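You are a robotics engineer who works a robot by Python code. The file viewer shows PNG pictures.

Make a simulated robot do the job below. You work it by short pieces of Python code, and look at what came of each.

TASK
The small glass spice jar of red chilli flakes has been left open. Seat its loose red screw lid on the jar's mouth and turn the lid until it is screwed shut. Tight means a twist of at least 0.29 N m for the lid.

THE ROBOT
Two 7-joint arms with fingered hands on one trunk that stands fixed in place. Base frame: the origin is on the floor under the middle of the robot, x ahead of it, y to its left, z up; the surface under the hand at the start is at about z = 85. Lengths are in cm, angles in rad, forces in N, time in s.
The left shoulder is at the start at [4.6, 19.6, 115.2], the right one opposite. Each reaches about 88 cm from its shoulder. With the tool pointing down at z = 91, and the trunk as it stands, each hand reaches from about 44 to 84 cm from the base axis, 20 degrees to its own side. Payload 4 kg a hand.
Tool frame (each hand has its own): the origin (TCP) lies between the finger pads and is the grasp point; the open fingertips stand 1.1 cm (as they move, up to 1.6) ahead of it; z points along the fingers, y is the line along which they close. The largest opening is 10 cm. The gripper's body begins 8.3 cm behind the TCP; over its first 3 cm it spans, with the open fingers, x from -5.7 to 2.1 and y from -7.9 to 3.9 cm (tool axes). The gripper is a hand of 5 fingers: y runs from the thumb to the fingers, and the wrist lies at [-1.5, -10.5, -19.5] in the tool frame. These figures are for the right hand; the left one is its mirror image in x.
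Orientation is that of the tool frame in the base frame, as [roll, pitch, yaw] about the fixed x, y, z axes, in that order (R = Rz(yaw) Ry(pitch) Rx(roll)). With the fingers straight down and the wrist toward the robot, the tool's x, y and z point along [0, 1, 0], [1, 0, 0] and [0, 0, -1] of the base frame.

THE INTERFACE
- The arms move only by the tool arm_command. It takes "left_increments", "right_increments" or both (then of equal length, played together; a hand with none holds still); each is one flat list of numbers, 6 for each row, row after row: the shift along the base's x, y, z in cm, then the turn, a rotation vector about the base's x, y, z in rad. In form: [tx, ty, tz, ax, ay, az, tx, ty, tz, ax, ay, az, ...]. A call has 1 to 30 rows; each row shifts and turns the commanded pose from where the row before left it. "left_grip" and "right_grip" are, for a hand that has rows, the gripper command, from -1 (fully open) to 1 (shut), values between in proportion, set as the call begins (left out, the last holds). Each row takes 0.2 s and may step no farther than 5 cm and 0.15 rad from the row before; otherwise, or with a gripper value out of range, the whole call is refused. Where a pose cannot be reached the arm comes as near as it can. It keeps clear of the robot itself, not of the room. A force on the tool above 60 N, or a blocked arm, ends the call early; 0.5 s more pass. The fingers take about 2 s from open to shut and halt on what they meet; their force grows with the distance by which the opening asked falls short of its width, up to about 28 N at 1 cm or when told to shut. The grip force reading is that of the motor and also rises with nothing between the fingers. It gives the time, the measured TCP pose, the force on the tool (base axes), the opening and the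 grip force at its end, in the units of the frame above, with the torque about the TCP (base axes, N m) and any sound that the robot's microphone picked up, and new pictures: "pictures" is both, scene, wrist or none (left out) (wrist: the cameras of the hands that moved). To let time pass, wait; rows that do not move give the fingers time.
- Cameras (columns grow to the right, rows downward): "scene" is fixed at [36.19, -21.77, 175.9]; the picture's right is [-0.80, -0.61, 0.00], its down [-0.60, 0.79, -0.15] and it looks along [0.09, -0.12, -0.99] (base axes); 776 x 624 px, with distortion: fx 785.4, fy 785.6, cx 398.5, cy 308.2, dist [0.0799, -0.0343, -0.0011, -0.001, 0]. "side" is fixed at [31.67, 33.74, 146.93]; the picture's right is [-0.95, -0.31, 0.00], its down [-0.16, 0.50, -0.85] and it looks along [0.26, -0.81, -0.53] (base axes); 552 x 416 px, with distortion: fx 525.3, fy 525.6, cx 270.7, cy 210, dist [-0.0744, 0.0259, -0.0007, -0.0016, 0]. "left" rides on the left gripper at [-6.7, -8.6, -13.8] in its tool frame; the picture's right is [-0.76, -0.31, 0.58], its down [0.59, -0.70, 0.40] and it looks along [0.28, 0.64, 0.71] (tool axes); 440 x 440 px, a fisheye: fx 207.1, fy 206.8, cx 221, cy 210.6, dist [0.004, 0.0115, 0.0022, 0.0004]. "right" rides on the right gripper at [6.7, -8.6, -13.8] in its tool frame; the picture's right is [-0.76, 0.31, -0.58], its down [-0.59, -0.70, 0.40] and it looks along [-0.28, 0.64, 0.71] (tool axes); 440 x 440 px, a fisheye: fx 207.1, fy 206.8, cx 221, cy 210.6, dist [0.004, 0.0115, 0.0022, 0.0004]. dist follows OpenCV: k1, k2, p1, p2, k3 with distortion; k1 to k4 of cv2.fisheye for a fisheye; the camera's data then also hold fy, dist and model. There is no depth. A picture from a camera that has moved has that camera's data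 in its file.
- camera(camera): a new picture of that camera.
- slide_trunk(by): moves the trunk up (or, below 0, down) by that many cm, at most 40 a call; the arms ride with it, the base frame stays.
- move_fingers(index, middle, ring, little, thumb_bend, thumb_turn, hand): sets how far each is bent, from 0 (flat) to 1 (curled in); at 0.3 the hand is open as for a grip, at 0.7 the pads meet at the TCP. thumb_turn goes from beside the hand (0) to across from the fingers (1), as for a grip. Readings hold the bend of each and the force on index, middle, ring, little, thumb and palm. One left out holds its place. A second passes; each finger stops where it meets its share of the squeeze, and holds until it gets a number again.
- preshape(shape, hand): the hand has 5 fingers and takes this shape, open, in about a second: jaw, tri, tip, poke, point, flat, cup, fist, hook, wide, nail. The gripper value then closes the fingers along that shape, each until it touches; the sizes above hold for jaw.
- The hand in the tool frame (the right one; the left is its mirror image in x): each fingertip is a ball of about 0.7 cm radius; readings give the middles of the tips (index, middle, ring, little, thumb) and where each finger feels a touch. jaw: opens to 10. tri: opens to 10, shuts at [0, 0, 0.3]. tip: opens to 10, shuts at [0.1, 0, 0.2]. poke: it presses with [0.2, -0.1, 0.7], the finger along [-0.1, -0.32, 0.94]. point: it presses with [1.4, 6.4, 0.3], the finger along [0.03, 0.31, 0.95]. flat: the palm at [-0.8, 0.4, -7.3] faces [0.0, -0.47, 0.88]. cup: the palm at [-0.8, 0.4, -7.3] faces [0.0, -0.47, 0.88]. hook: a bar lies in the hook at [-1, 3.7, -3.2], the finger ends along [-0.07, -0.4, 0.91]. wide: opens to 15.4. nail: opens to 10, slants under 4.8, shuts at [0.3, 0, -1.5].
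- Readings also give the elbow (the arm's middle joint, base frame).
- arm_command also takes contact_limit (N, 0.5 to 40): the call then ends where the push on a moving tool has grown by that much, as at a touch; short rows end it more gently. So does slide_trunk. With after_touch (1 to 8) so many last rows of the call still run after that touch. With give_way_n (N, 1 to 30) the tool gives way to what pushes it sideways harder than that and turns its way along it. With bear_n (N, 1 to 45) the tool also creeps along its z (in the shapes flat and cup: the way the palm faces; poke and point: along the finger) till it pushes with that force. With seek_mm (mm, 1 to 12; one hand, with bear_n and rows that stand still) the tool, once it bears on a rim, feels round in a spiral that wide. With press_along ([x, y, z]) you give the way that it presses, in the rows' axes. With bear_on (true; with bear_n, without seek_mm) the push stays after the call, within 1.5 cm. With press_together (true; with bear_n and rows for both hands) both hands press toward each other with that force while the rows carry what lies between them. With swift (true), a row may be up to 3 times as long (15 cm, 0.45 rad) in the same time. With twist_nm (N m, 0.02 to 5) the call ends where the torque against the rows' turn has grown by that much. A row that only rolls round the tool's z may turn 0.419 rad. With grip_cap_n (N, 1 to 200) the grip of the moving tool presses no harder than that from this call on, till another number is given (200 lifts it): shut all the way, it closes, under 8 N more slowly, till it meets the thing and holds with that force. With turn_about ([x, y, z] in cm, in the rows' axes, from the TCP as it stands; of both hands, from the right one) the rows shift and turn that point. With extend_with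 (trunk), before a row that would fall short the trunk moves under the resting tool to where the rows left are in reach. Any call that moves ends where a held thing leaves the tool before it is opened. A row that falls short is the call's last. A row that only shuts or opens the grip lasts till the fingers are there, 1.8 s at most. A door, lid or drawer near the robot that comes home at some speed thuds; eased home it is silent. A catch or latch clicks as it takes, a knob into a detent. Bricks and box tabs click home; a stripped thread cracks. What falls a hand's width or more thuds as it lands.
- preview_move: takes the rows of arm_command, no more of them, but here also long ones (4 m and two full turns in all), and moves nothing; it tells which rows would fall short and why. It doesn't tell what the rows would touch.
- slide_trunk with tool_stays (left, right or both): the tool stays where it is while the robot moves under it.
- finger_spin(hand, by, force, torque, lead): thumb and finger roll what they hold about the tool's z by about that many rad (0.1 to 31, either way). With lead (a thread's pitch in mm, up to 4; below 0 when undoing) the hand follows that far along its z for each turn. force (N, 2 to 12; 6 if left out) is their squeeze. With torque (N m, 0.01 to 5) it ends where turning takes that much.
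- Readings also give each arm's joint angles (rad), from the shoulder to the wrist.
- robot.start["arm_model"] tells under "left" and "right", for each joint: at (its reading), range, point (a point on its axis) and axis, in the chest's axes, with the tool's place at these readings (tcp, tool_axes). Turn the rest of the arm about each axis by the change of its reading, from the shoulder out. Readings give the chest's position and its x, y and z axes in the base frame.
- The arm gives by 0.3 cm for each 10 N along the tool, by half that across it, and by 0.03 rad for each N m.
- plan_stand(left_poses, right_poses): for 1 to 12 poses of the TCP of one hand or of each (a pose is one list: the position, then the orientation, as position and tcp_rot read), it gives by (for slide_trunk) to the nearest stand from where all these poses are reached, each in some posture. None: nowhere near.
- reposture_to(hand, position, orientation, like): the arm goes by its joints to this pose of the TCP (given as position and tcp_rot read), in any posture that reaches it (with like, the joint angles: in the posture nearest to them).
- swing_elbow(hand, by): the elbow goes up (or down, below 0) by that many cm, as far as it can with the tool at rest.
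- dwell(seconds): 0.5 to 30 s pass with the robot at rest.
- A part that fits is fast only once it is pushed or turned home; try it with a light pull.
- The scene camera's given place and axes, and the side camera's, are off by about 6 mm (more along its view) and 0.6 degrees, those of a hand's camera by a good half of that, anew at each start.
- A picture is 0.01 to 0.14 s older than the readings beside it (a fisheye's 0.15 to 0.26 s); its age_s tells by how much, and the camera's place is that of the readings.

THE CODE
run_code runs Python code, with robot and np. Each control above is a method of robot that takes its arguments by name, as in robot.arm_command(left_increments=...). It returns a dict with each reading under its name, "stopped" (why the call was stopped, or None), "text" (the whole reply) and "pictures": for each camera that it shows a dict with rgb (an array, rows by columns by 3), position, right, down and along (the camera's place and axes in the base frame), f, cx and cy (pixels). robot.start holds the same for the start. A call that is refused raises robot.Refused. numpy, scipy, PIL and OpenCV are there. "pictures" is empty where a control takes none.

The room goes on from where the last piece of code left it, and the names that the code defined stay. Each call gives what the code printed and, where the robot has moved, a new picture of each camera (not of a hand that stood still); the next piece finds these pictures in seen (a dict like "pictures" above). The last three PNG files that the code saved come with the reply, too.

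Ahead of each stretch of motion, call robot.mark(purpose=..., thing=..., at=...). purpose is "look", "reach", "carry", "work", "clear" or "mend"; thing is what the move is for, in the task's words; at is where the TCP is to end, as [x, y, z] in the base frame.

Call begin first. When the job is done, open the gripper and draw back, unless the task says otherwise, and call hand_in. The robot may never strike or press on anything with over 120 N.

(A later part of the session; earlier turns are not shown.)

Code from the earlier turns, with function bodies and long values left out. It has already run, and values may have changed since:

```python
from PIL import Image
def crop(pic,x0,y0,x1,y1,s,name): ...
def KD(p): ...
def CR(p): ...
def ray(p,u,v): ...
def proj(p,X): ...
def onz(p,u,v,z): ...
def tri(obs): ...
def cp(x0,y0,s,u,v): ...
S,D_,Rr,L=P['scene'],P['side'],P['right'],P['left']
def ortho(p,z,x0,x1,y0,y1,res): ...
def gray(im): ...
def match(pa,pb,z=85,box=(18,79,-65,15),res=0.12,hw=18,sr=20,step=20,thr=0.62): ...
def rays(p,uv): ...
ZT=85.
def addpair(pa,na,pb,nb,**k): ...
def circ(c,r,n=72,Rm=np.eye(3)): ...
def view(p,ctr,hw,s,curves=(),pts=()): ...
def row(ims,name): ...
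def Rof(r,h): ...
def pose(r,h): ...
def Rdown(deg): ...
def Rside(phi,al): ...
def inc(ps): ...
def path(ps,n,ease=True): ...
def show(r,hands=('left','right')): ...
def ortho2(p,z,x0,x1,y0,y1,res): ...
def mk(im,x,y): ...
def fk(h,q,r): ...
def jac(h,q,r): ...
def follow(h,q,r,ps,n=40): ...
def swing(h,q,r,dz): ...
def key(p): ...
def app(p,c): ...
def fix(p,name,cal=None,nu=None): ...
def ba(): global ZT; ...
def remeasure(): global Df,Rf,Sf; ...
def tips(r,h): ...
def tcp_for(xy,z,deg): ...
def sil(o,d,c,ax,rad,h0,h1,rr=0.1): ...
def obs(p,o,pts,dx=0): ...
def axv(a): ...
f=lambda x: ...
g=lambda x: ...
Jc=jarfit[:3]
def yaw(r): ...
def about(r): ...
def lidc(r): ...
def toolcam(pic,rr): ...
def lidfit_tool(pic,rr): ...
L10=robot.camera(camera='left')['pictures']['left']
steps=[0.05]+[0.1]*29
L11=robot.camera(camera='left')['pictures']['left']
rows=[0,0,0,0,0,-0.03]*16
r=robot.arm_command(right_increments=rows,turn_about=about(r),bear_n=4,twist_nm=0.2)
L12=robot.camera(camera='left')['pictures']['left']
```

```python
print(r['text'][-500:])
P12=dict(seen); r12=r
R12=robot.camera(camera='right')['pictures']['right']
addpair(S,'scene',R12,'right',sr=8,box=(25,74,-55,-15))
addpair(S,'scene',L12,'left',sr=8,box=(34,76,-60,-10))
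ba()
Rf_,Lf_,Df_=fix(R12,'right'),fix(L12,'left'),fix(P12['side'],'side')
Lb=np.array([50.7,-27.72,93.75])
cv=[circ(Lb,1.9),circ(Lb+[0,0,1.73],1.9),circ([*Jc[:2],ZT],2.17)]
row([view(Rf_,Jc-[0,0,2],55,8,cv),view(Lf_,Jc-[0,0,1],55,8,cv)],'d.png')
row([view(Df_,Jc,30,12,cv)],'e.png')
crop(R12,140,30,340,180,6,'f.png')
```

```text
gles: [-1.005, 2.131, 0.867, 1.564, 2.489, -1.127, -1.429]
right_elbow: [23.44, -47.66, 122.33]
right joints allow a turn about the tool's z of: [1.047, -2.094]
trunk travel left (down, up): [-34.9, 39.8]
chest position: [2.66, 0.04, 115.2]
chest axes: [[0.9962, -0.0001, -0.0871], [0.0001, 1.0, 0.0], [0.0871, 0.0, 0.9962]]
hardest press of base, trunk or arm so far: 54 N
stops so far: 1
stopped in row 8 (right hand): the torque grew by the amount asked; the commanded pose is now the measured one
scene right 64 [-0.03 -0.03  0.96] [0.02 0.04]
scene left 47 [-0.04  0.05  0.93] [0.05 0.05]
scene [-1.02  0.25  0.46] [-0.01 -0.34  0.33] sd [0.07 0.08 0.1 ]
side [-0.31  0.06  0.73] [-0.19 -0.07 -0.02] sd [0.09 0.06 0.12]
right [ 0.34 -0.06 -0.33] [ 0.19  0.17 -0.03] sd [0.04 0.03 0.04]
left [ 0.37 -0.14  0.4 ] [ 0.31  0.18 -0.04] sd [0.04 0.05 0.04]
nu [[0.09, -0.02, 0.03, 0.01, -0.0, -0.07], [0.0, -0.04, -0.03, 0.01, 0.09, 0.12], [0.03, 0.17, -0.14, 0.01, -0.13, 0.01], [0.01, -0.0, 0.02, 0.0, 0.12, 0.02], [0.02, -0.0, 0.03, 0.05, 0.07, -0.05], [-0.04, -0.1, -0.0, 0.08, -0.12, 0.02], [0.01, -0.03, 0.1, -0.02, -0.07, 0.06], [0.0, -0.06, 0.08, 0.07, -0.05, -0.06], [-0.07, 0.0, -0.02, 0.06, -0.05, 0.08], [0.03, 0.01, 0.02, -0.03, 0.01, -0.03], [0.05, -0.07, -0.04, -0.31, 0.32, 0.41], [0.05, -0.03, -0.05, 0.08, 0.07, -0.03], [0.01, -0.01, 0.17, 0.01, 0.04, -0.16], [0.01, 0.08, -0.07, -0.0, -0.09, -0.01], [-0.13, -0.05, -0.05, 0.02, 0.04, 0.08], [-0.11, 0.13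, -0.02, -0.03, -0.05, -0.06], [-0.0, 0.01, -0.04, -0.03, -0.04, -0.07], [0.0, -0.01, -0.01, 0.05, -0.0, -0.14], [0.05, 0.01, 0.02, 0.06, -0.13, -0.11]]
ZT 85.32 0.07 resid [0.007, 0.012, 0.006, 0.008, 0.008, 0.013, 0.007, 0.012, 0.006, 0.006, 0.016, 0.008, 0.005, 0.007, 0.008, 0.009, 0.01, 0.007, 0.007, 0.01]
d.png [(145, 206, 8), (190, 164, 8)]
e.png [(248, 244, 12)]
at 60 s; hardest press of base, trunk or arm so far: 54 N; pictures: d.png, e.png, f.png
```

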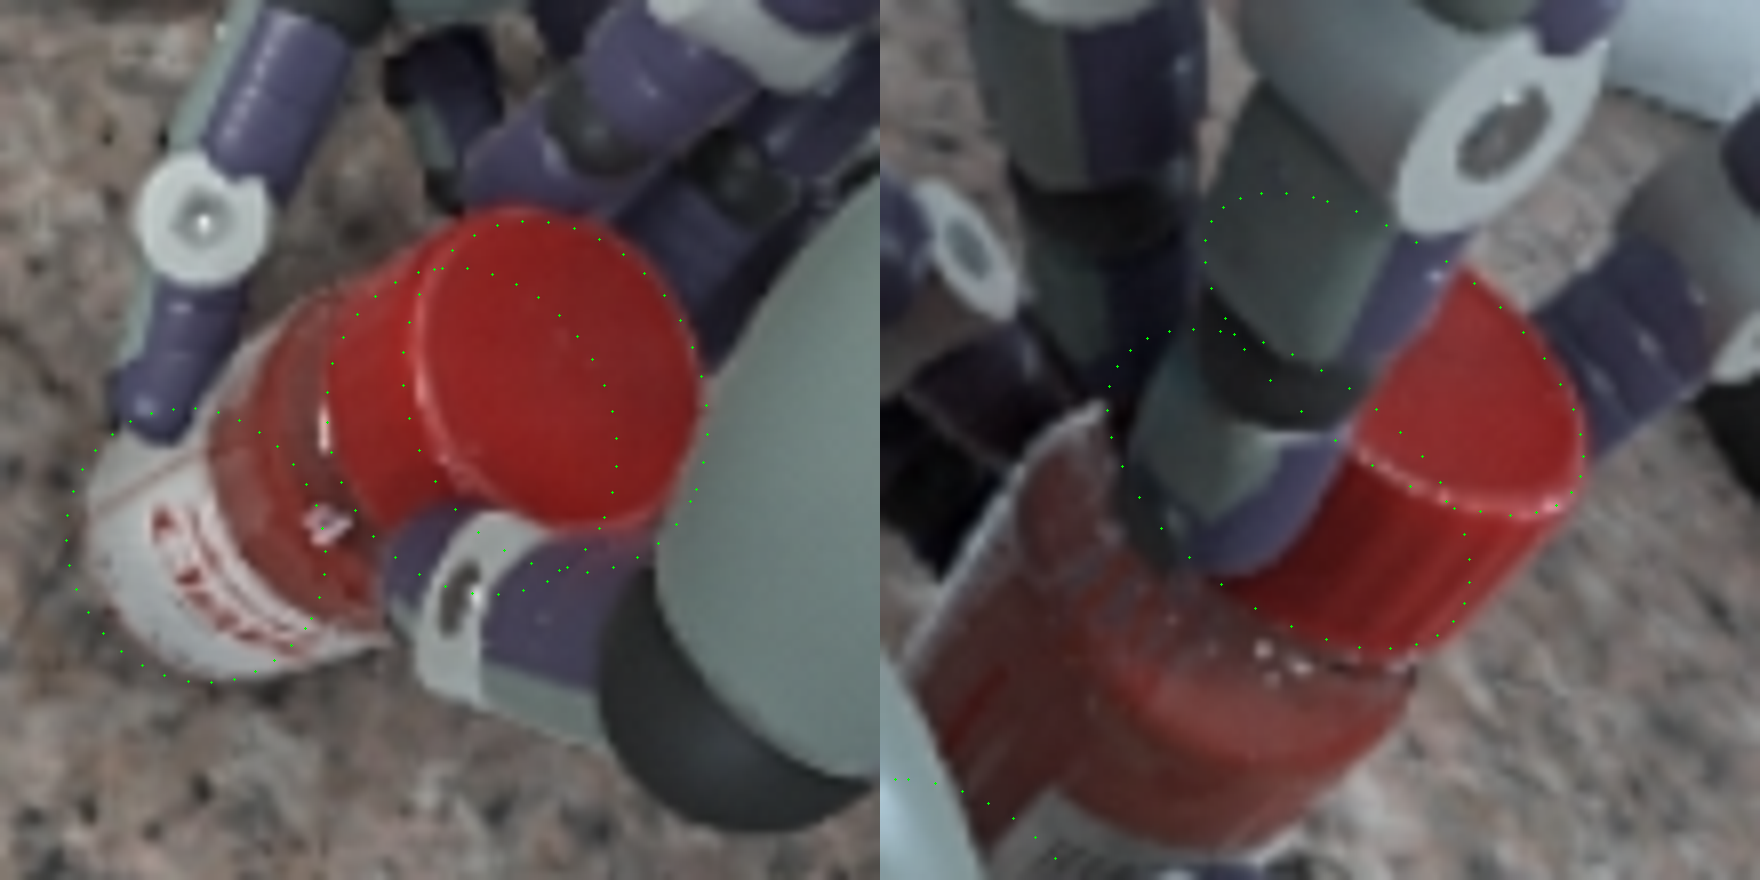

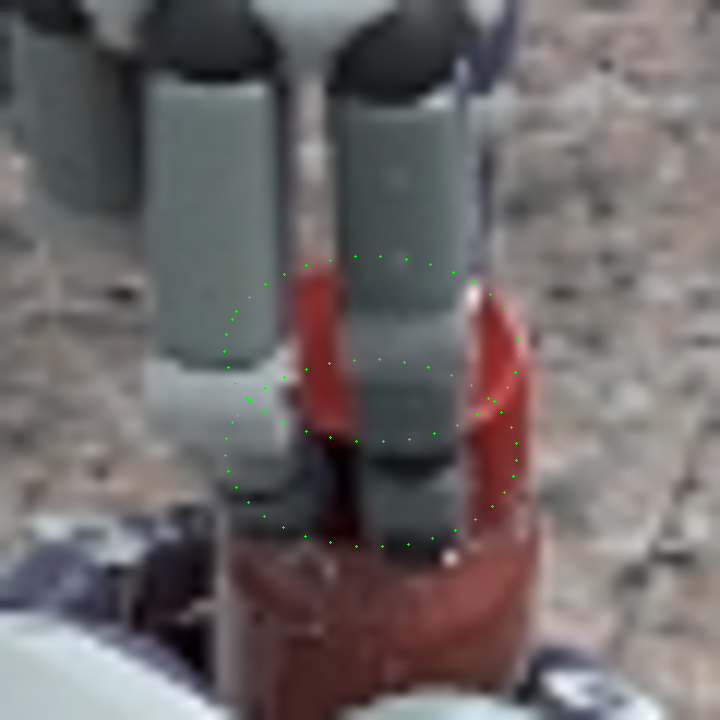

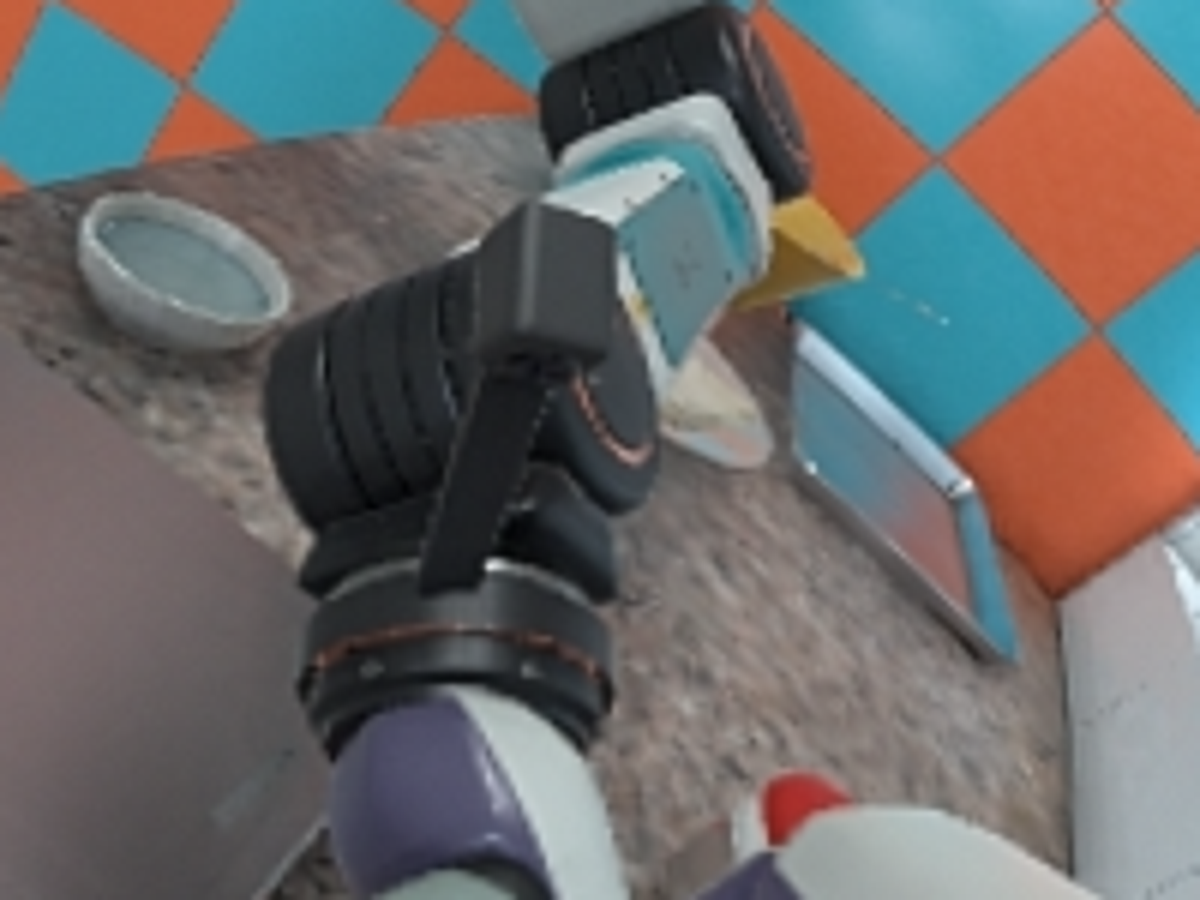

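```python
robot.mark(purpose='clear',thing='red screw lid',at=[47.0,-38.0,108.0])
p,Rm=pose(r,'right')
Rp=[0]*6*3+path([(p,Rm),(p+[0,-0.1,4],Rm),([49.3,-31.5,104.5],Rdown(80)),([47,-38,108],Rdown(60))],10)
r=robot.arm_command(right_increments=Rp,right_grip=-0.5)
show(r)
if r['stopped'] is None:
    robot.mark(purpose='clear',thing='spice jar',at=[50.8,-15.0,101.0])
    p,Rm=pose(r,'left')
    Lp=[0]*6*4+path([(p,Rm),([50.8,-22.5,92.8],Rm),([50.8,-15,101],Rside(-90,30))],10)
    print(robot.preview_move(left_increments=Lp)['text'])
    r=robot.arm_command(left_increments=Lp,left_grip=-0.7)
    show(r)
```

```text
t 64.8 stopped: None
left | position=[50.74, -27.82, 89.86] | tcp_rot=[-3.112, 1.152, 1.579] | contact_force=[-0.5, -0.3, 3.0] | moment=[0.04, 0.08, 0.01] | grip_width=3.13 | grasp_force=28.1 | shape=tri | bend=[0.58, 0.57, 1.0, 1.0, 0.55, 1.0] | finger forces=[14.7, 12.6, 0.1, 0.1, 27.9, 0.0] | fingertips=[[-0.87, 2.12, 0.37], [0.92, 2.43, 0.33], [2.3, -1.93, -5.59], [3.18, -1.73, -6.33], [0.13, -2.66, 0.31]] | touch=[[-0.76, 1.97, -0.24], [0.91, 2.0, 0.4], None, None, [0.12, -2.18, 0.21]] | joint angles=[1.19, 0.161, -1.578, 1.635, 0.049, -0.641, 2.492] | elbow=[35.29, 22.13, 99.45]
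right | position=[46.96, -37.82, 108.11] | tcp_rot=[3.134, -0.004, 2.597] | contact_force=[0.2, -0.1, 0.6] | moment=[0.0, 0.03, -0.02] | grip_width=7.45 | grasp_force=0.1 | shape=tri | bend=[0.4, 0.4, 0.94, 0.96, 0.4, 0.99] | finger forces=[0.0, 0.0, 0.0, 0.1, 0.1, 0.0] | fingertips=[[0.88, 4.32, 0.28], [-0.77, 4.56, 0.44], [-2.32, -1.65, -4.08], [-3.32, -1.64, -4.86], [0.06, -4.51, 0.28]] | joint angles=[-0.506, 1.796, 0.782, 1.663, 2.238, -1.264, -0.81] | elbow=[11.69, -52.49, 121.8]
right joints allow a turn about the tool's z of [3.84, -2.094]
chest position [2.65, 0.03, 115.21]
hardest press of base, trunk or arm so far 54 N
stops so far 1
every row is in reach
left fingertips at the last pose, as now bent (base frame): [[53.0, -15.7, 101.5], [53.2, -14.7, 100.1], [48.9, -8.9, 101.8], [49.1, -7.9, 101.4], [48.2, -15.1, 100.8]]
t 69.5 stopped: None
left | position=[50.86, -14.96, 100.91] | tcp_rot=[3.133, 1.051, 1.562] | contact_force=[1.0, 0.7, -0.2] | moment=[0.0, -0.01, -0.04] | grip_width=8.51 | grasp_force=0.1 | shape=tri | bend=[0.36, 0.36, 0.94, 0.96, 0.36, 0.99] | finger forces=[0.0, 0.1, 0.0, 0.0, 0.0, 0.0] | fingertips=[[-0.89, 4.96, 0.16], [0.92, 4.99, 0.44], [2.42, -1.59, -4.1], [3.31, -1.6, -4.7], [0.04, -4.94, 0.32]] | joint angles=[1.534, 0.525, -1.613, 2.037, 0.431, -0.737, 2.389] | elbow=[35.7, 34.34, 111.1]
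right | position=[46.96, -37.88, 108.04] | tcp_rot=[3.136, -0.001, 2.599] | contact_force=[0.3, 0.5, -1.1] | moment=[0.01, 0.0, 0.01] | grip_width=7.45 | grasp_force=0.0 | shape=tri | bend=[0.4, 0.4, 0.94, 0.96, 0.4, 0.99] | finger forces=[0.0, 0.1, 0.0, 0.1, 0.0, 0.0] | fingertips=[[0.88, 4.32, 0.28], [-0.77, 4.56, 0.44], [-2.32, -1.65, -4.08], [-3.32, -1.64, -4.86], [0.06, -4.51, 0.28]] | joint angles=[-0.51, 1.796, 0.78, 1.663, 2.239, -1.26, -0.813] | elbow=[11.82, -52.64, 122.23]
left joints allow a turn about the tool's z of [6.283, -2.618]
chest position [2.67, 0.0, 115.38]
hardest press of base, trunk or arm so far 54 N
stops so far 1
at 70 s; hardest press of base, trunk or arm so far: 54 N; pictures: scene, right, left, side
```

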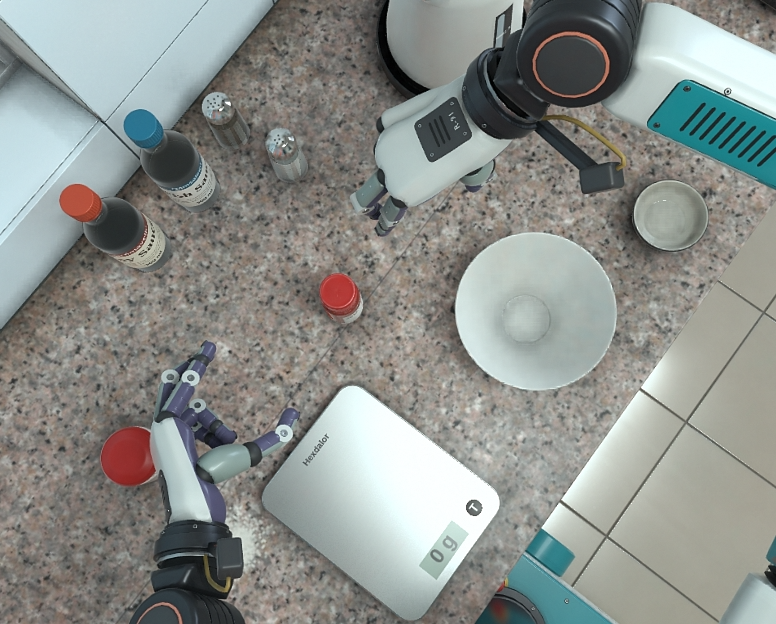

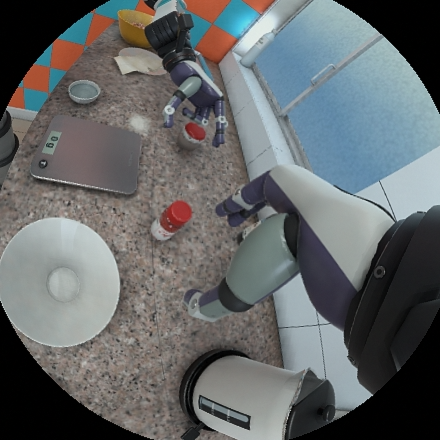

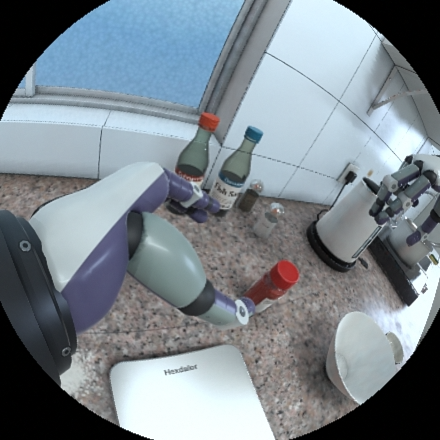

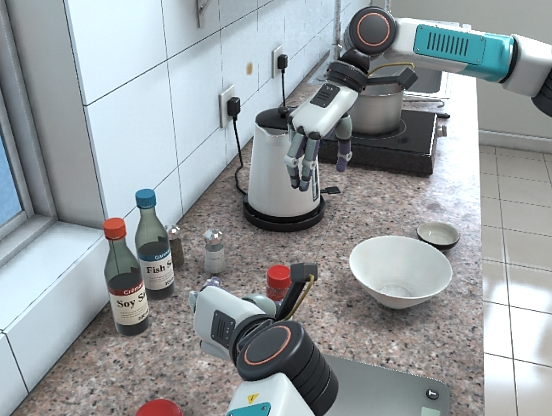

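```python
PF=dict(seen)
Rf_,Lf_,Sf_=fix(PF['right'],'right'),fix(PF['left'],'left'),fix(PF['scene'],'scene')
Lb=np.array([50.55,-27.75,93.7])
cv=[circ(Lb,1.9),circ(Lb+[0,0,1.73],1.9),circ([*Lb[:2],ZT],2.17)]
row([view(Rf_,Lb-[0,0,3],32,9,cv),view(Lf_,Lb-[0,0,2],36,8,cv),view(Sf_,Lb-[0,0,3],32,9,cv)],'g.png')
Image.fromarray(np.hstack([ortho2(fix(L,'left'),86,15,75,0,60,0.1),ortho2(Rf_,86,15,75,0,60,0.1)])).save('h.png')
crop(PF['right'],50,0,210,140,6,'i.png')
```

```text
g.png [(137, 188, 9), (236, 250, 8), (308, 266, 9)]
at 70 s; hardest press of base, trunk or arm so far: 54 N; pictures: g.png, h.png, i.png
```

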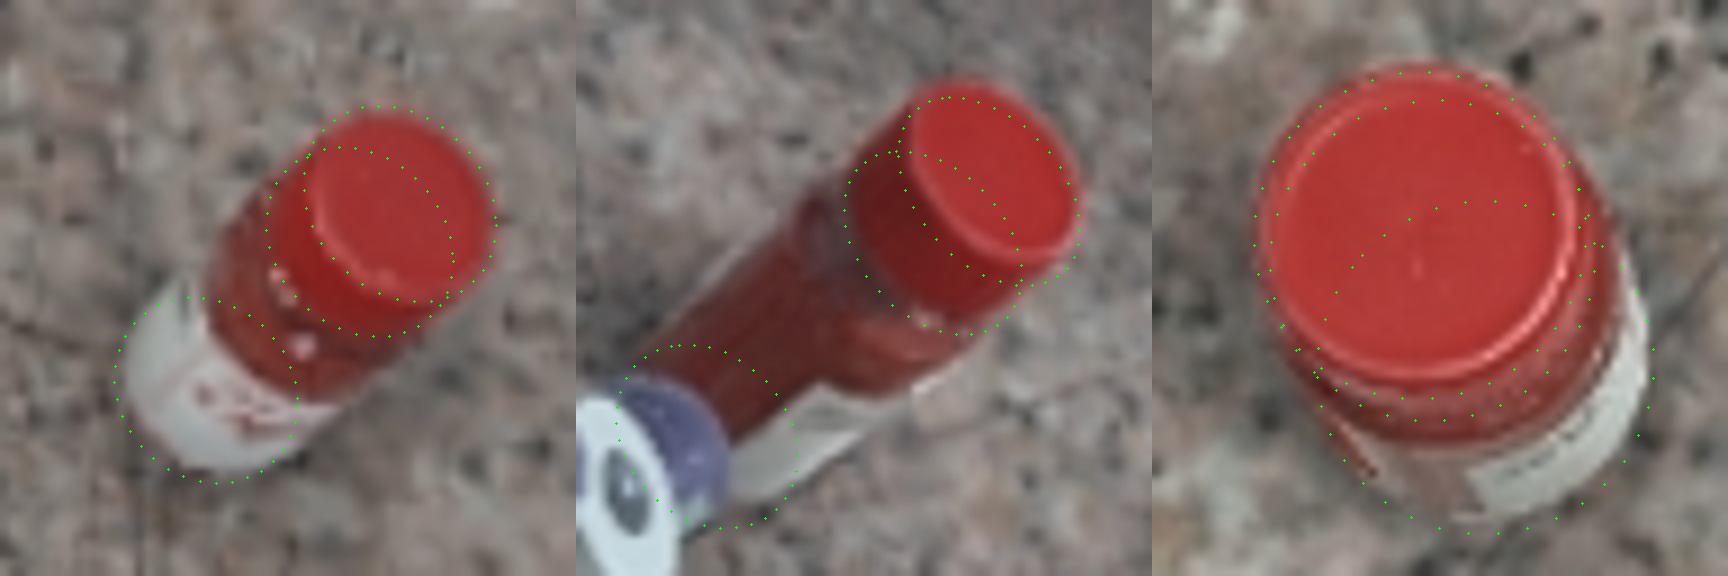

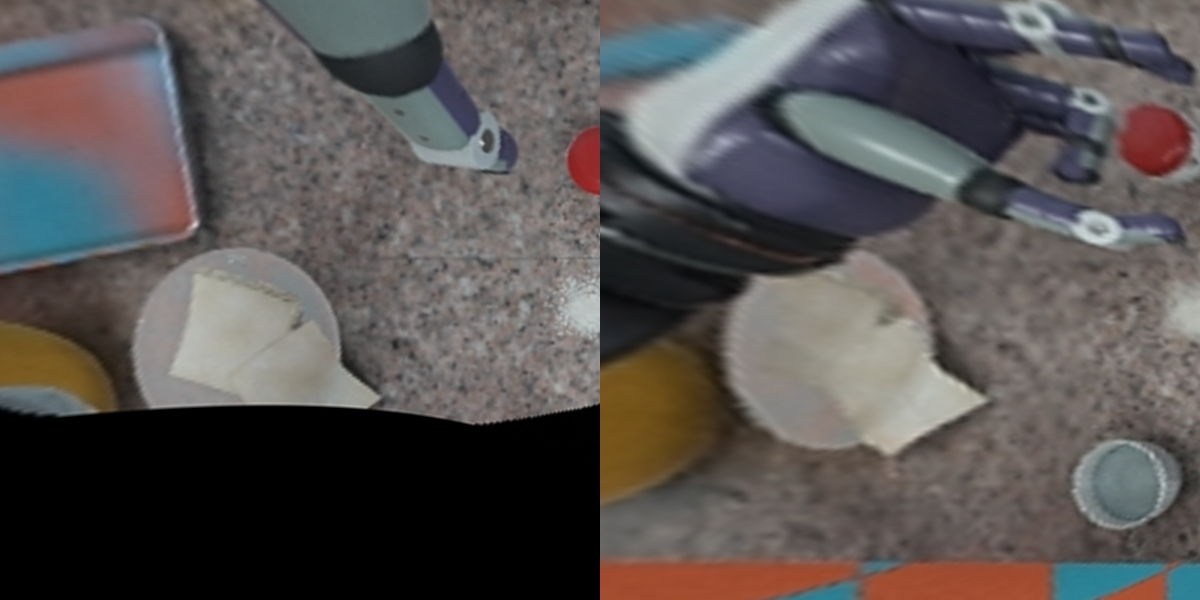

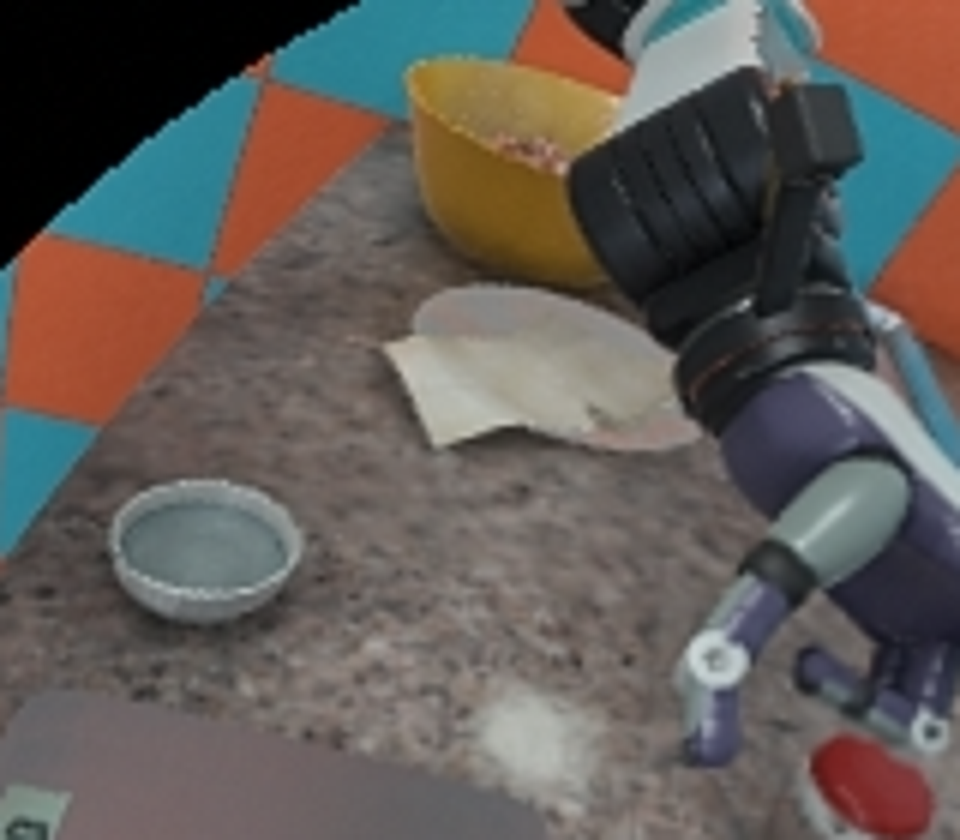

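Request:
hand_in()

```text
Handed in.
```

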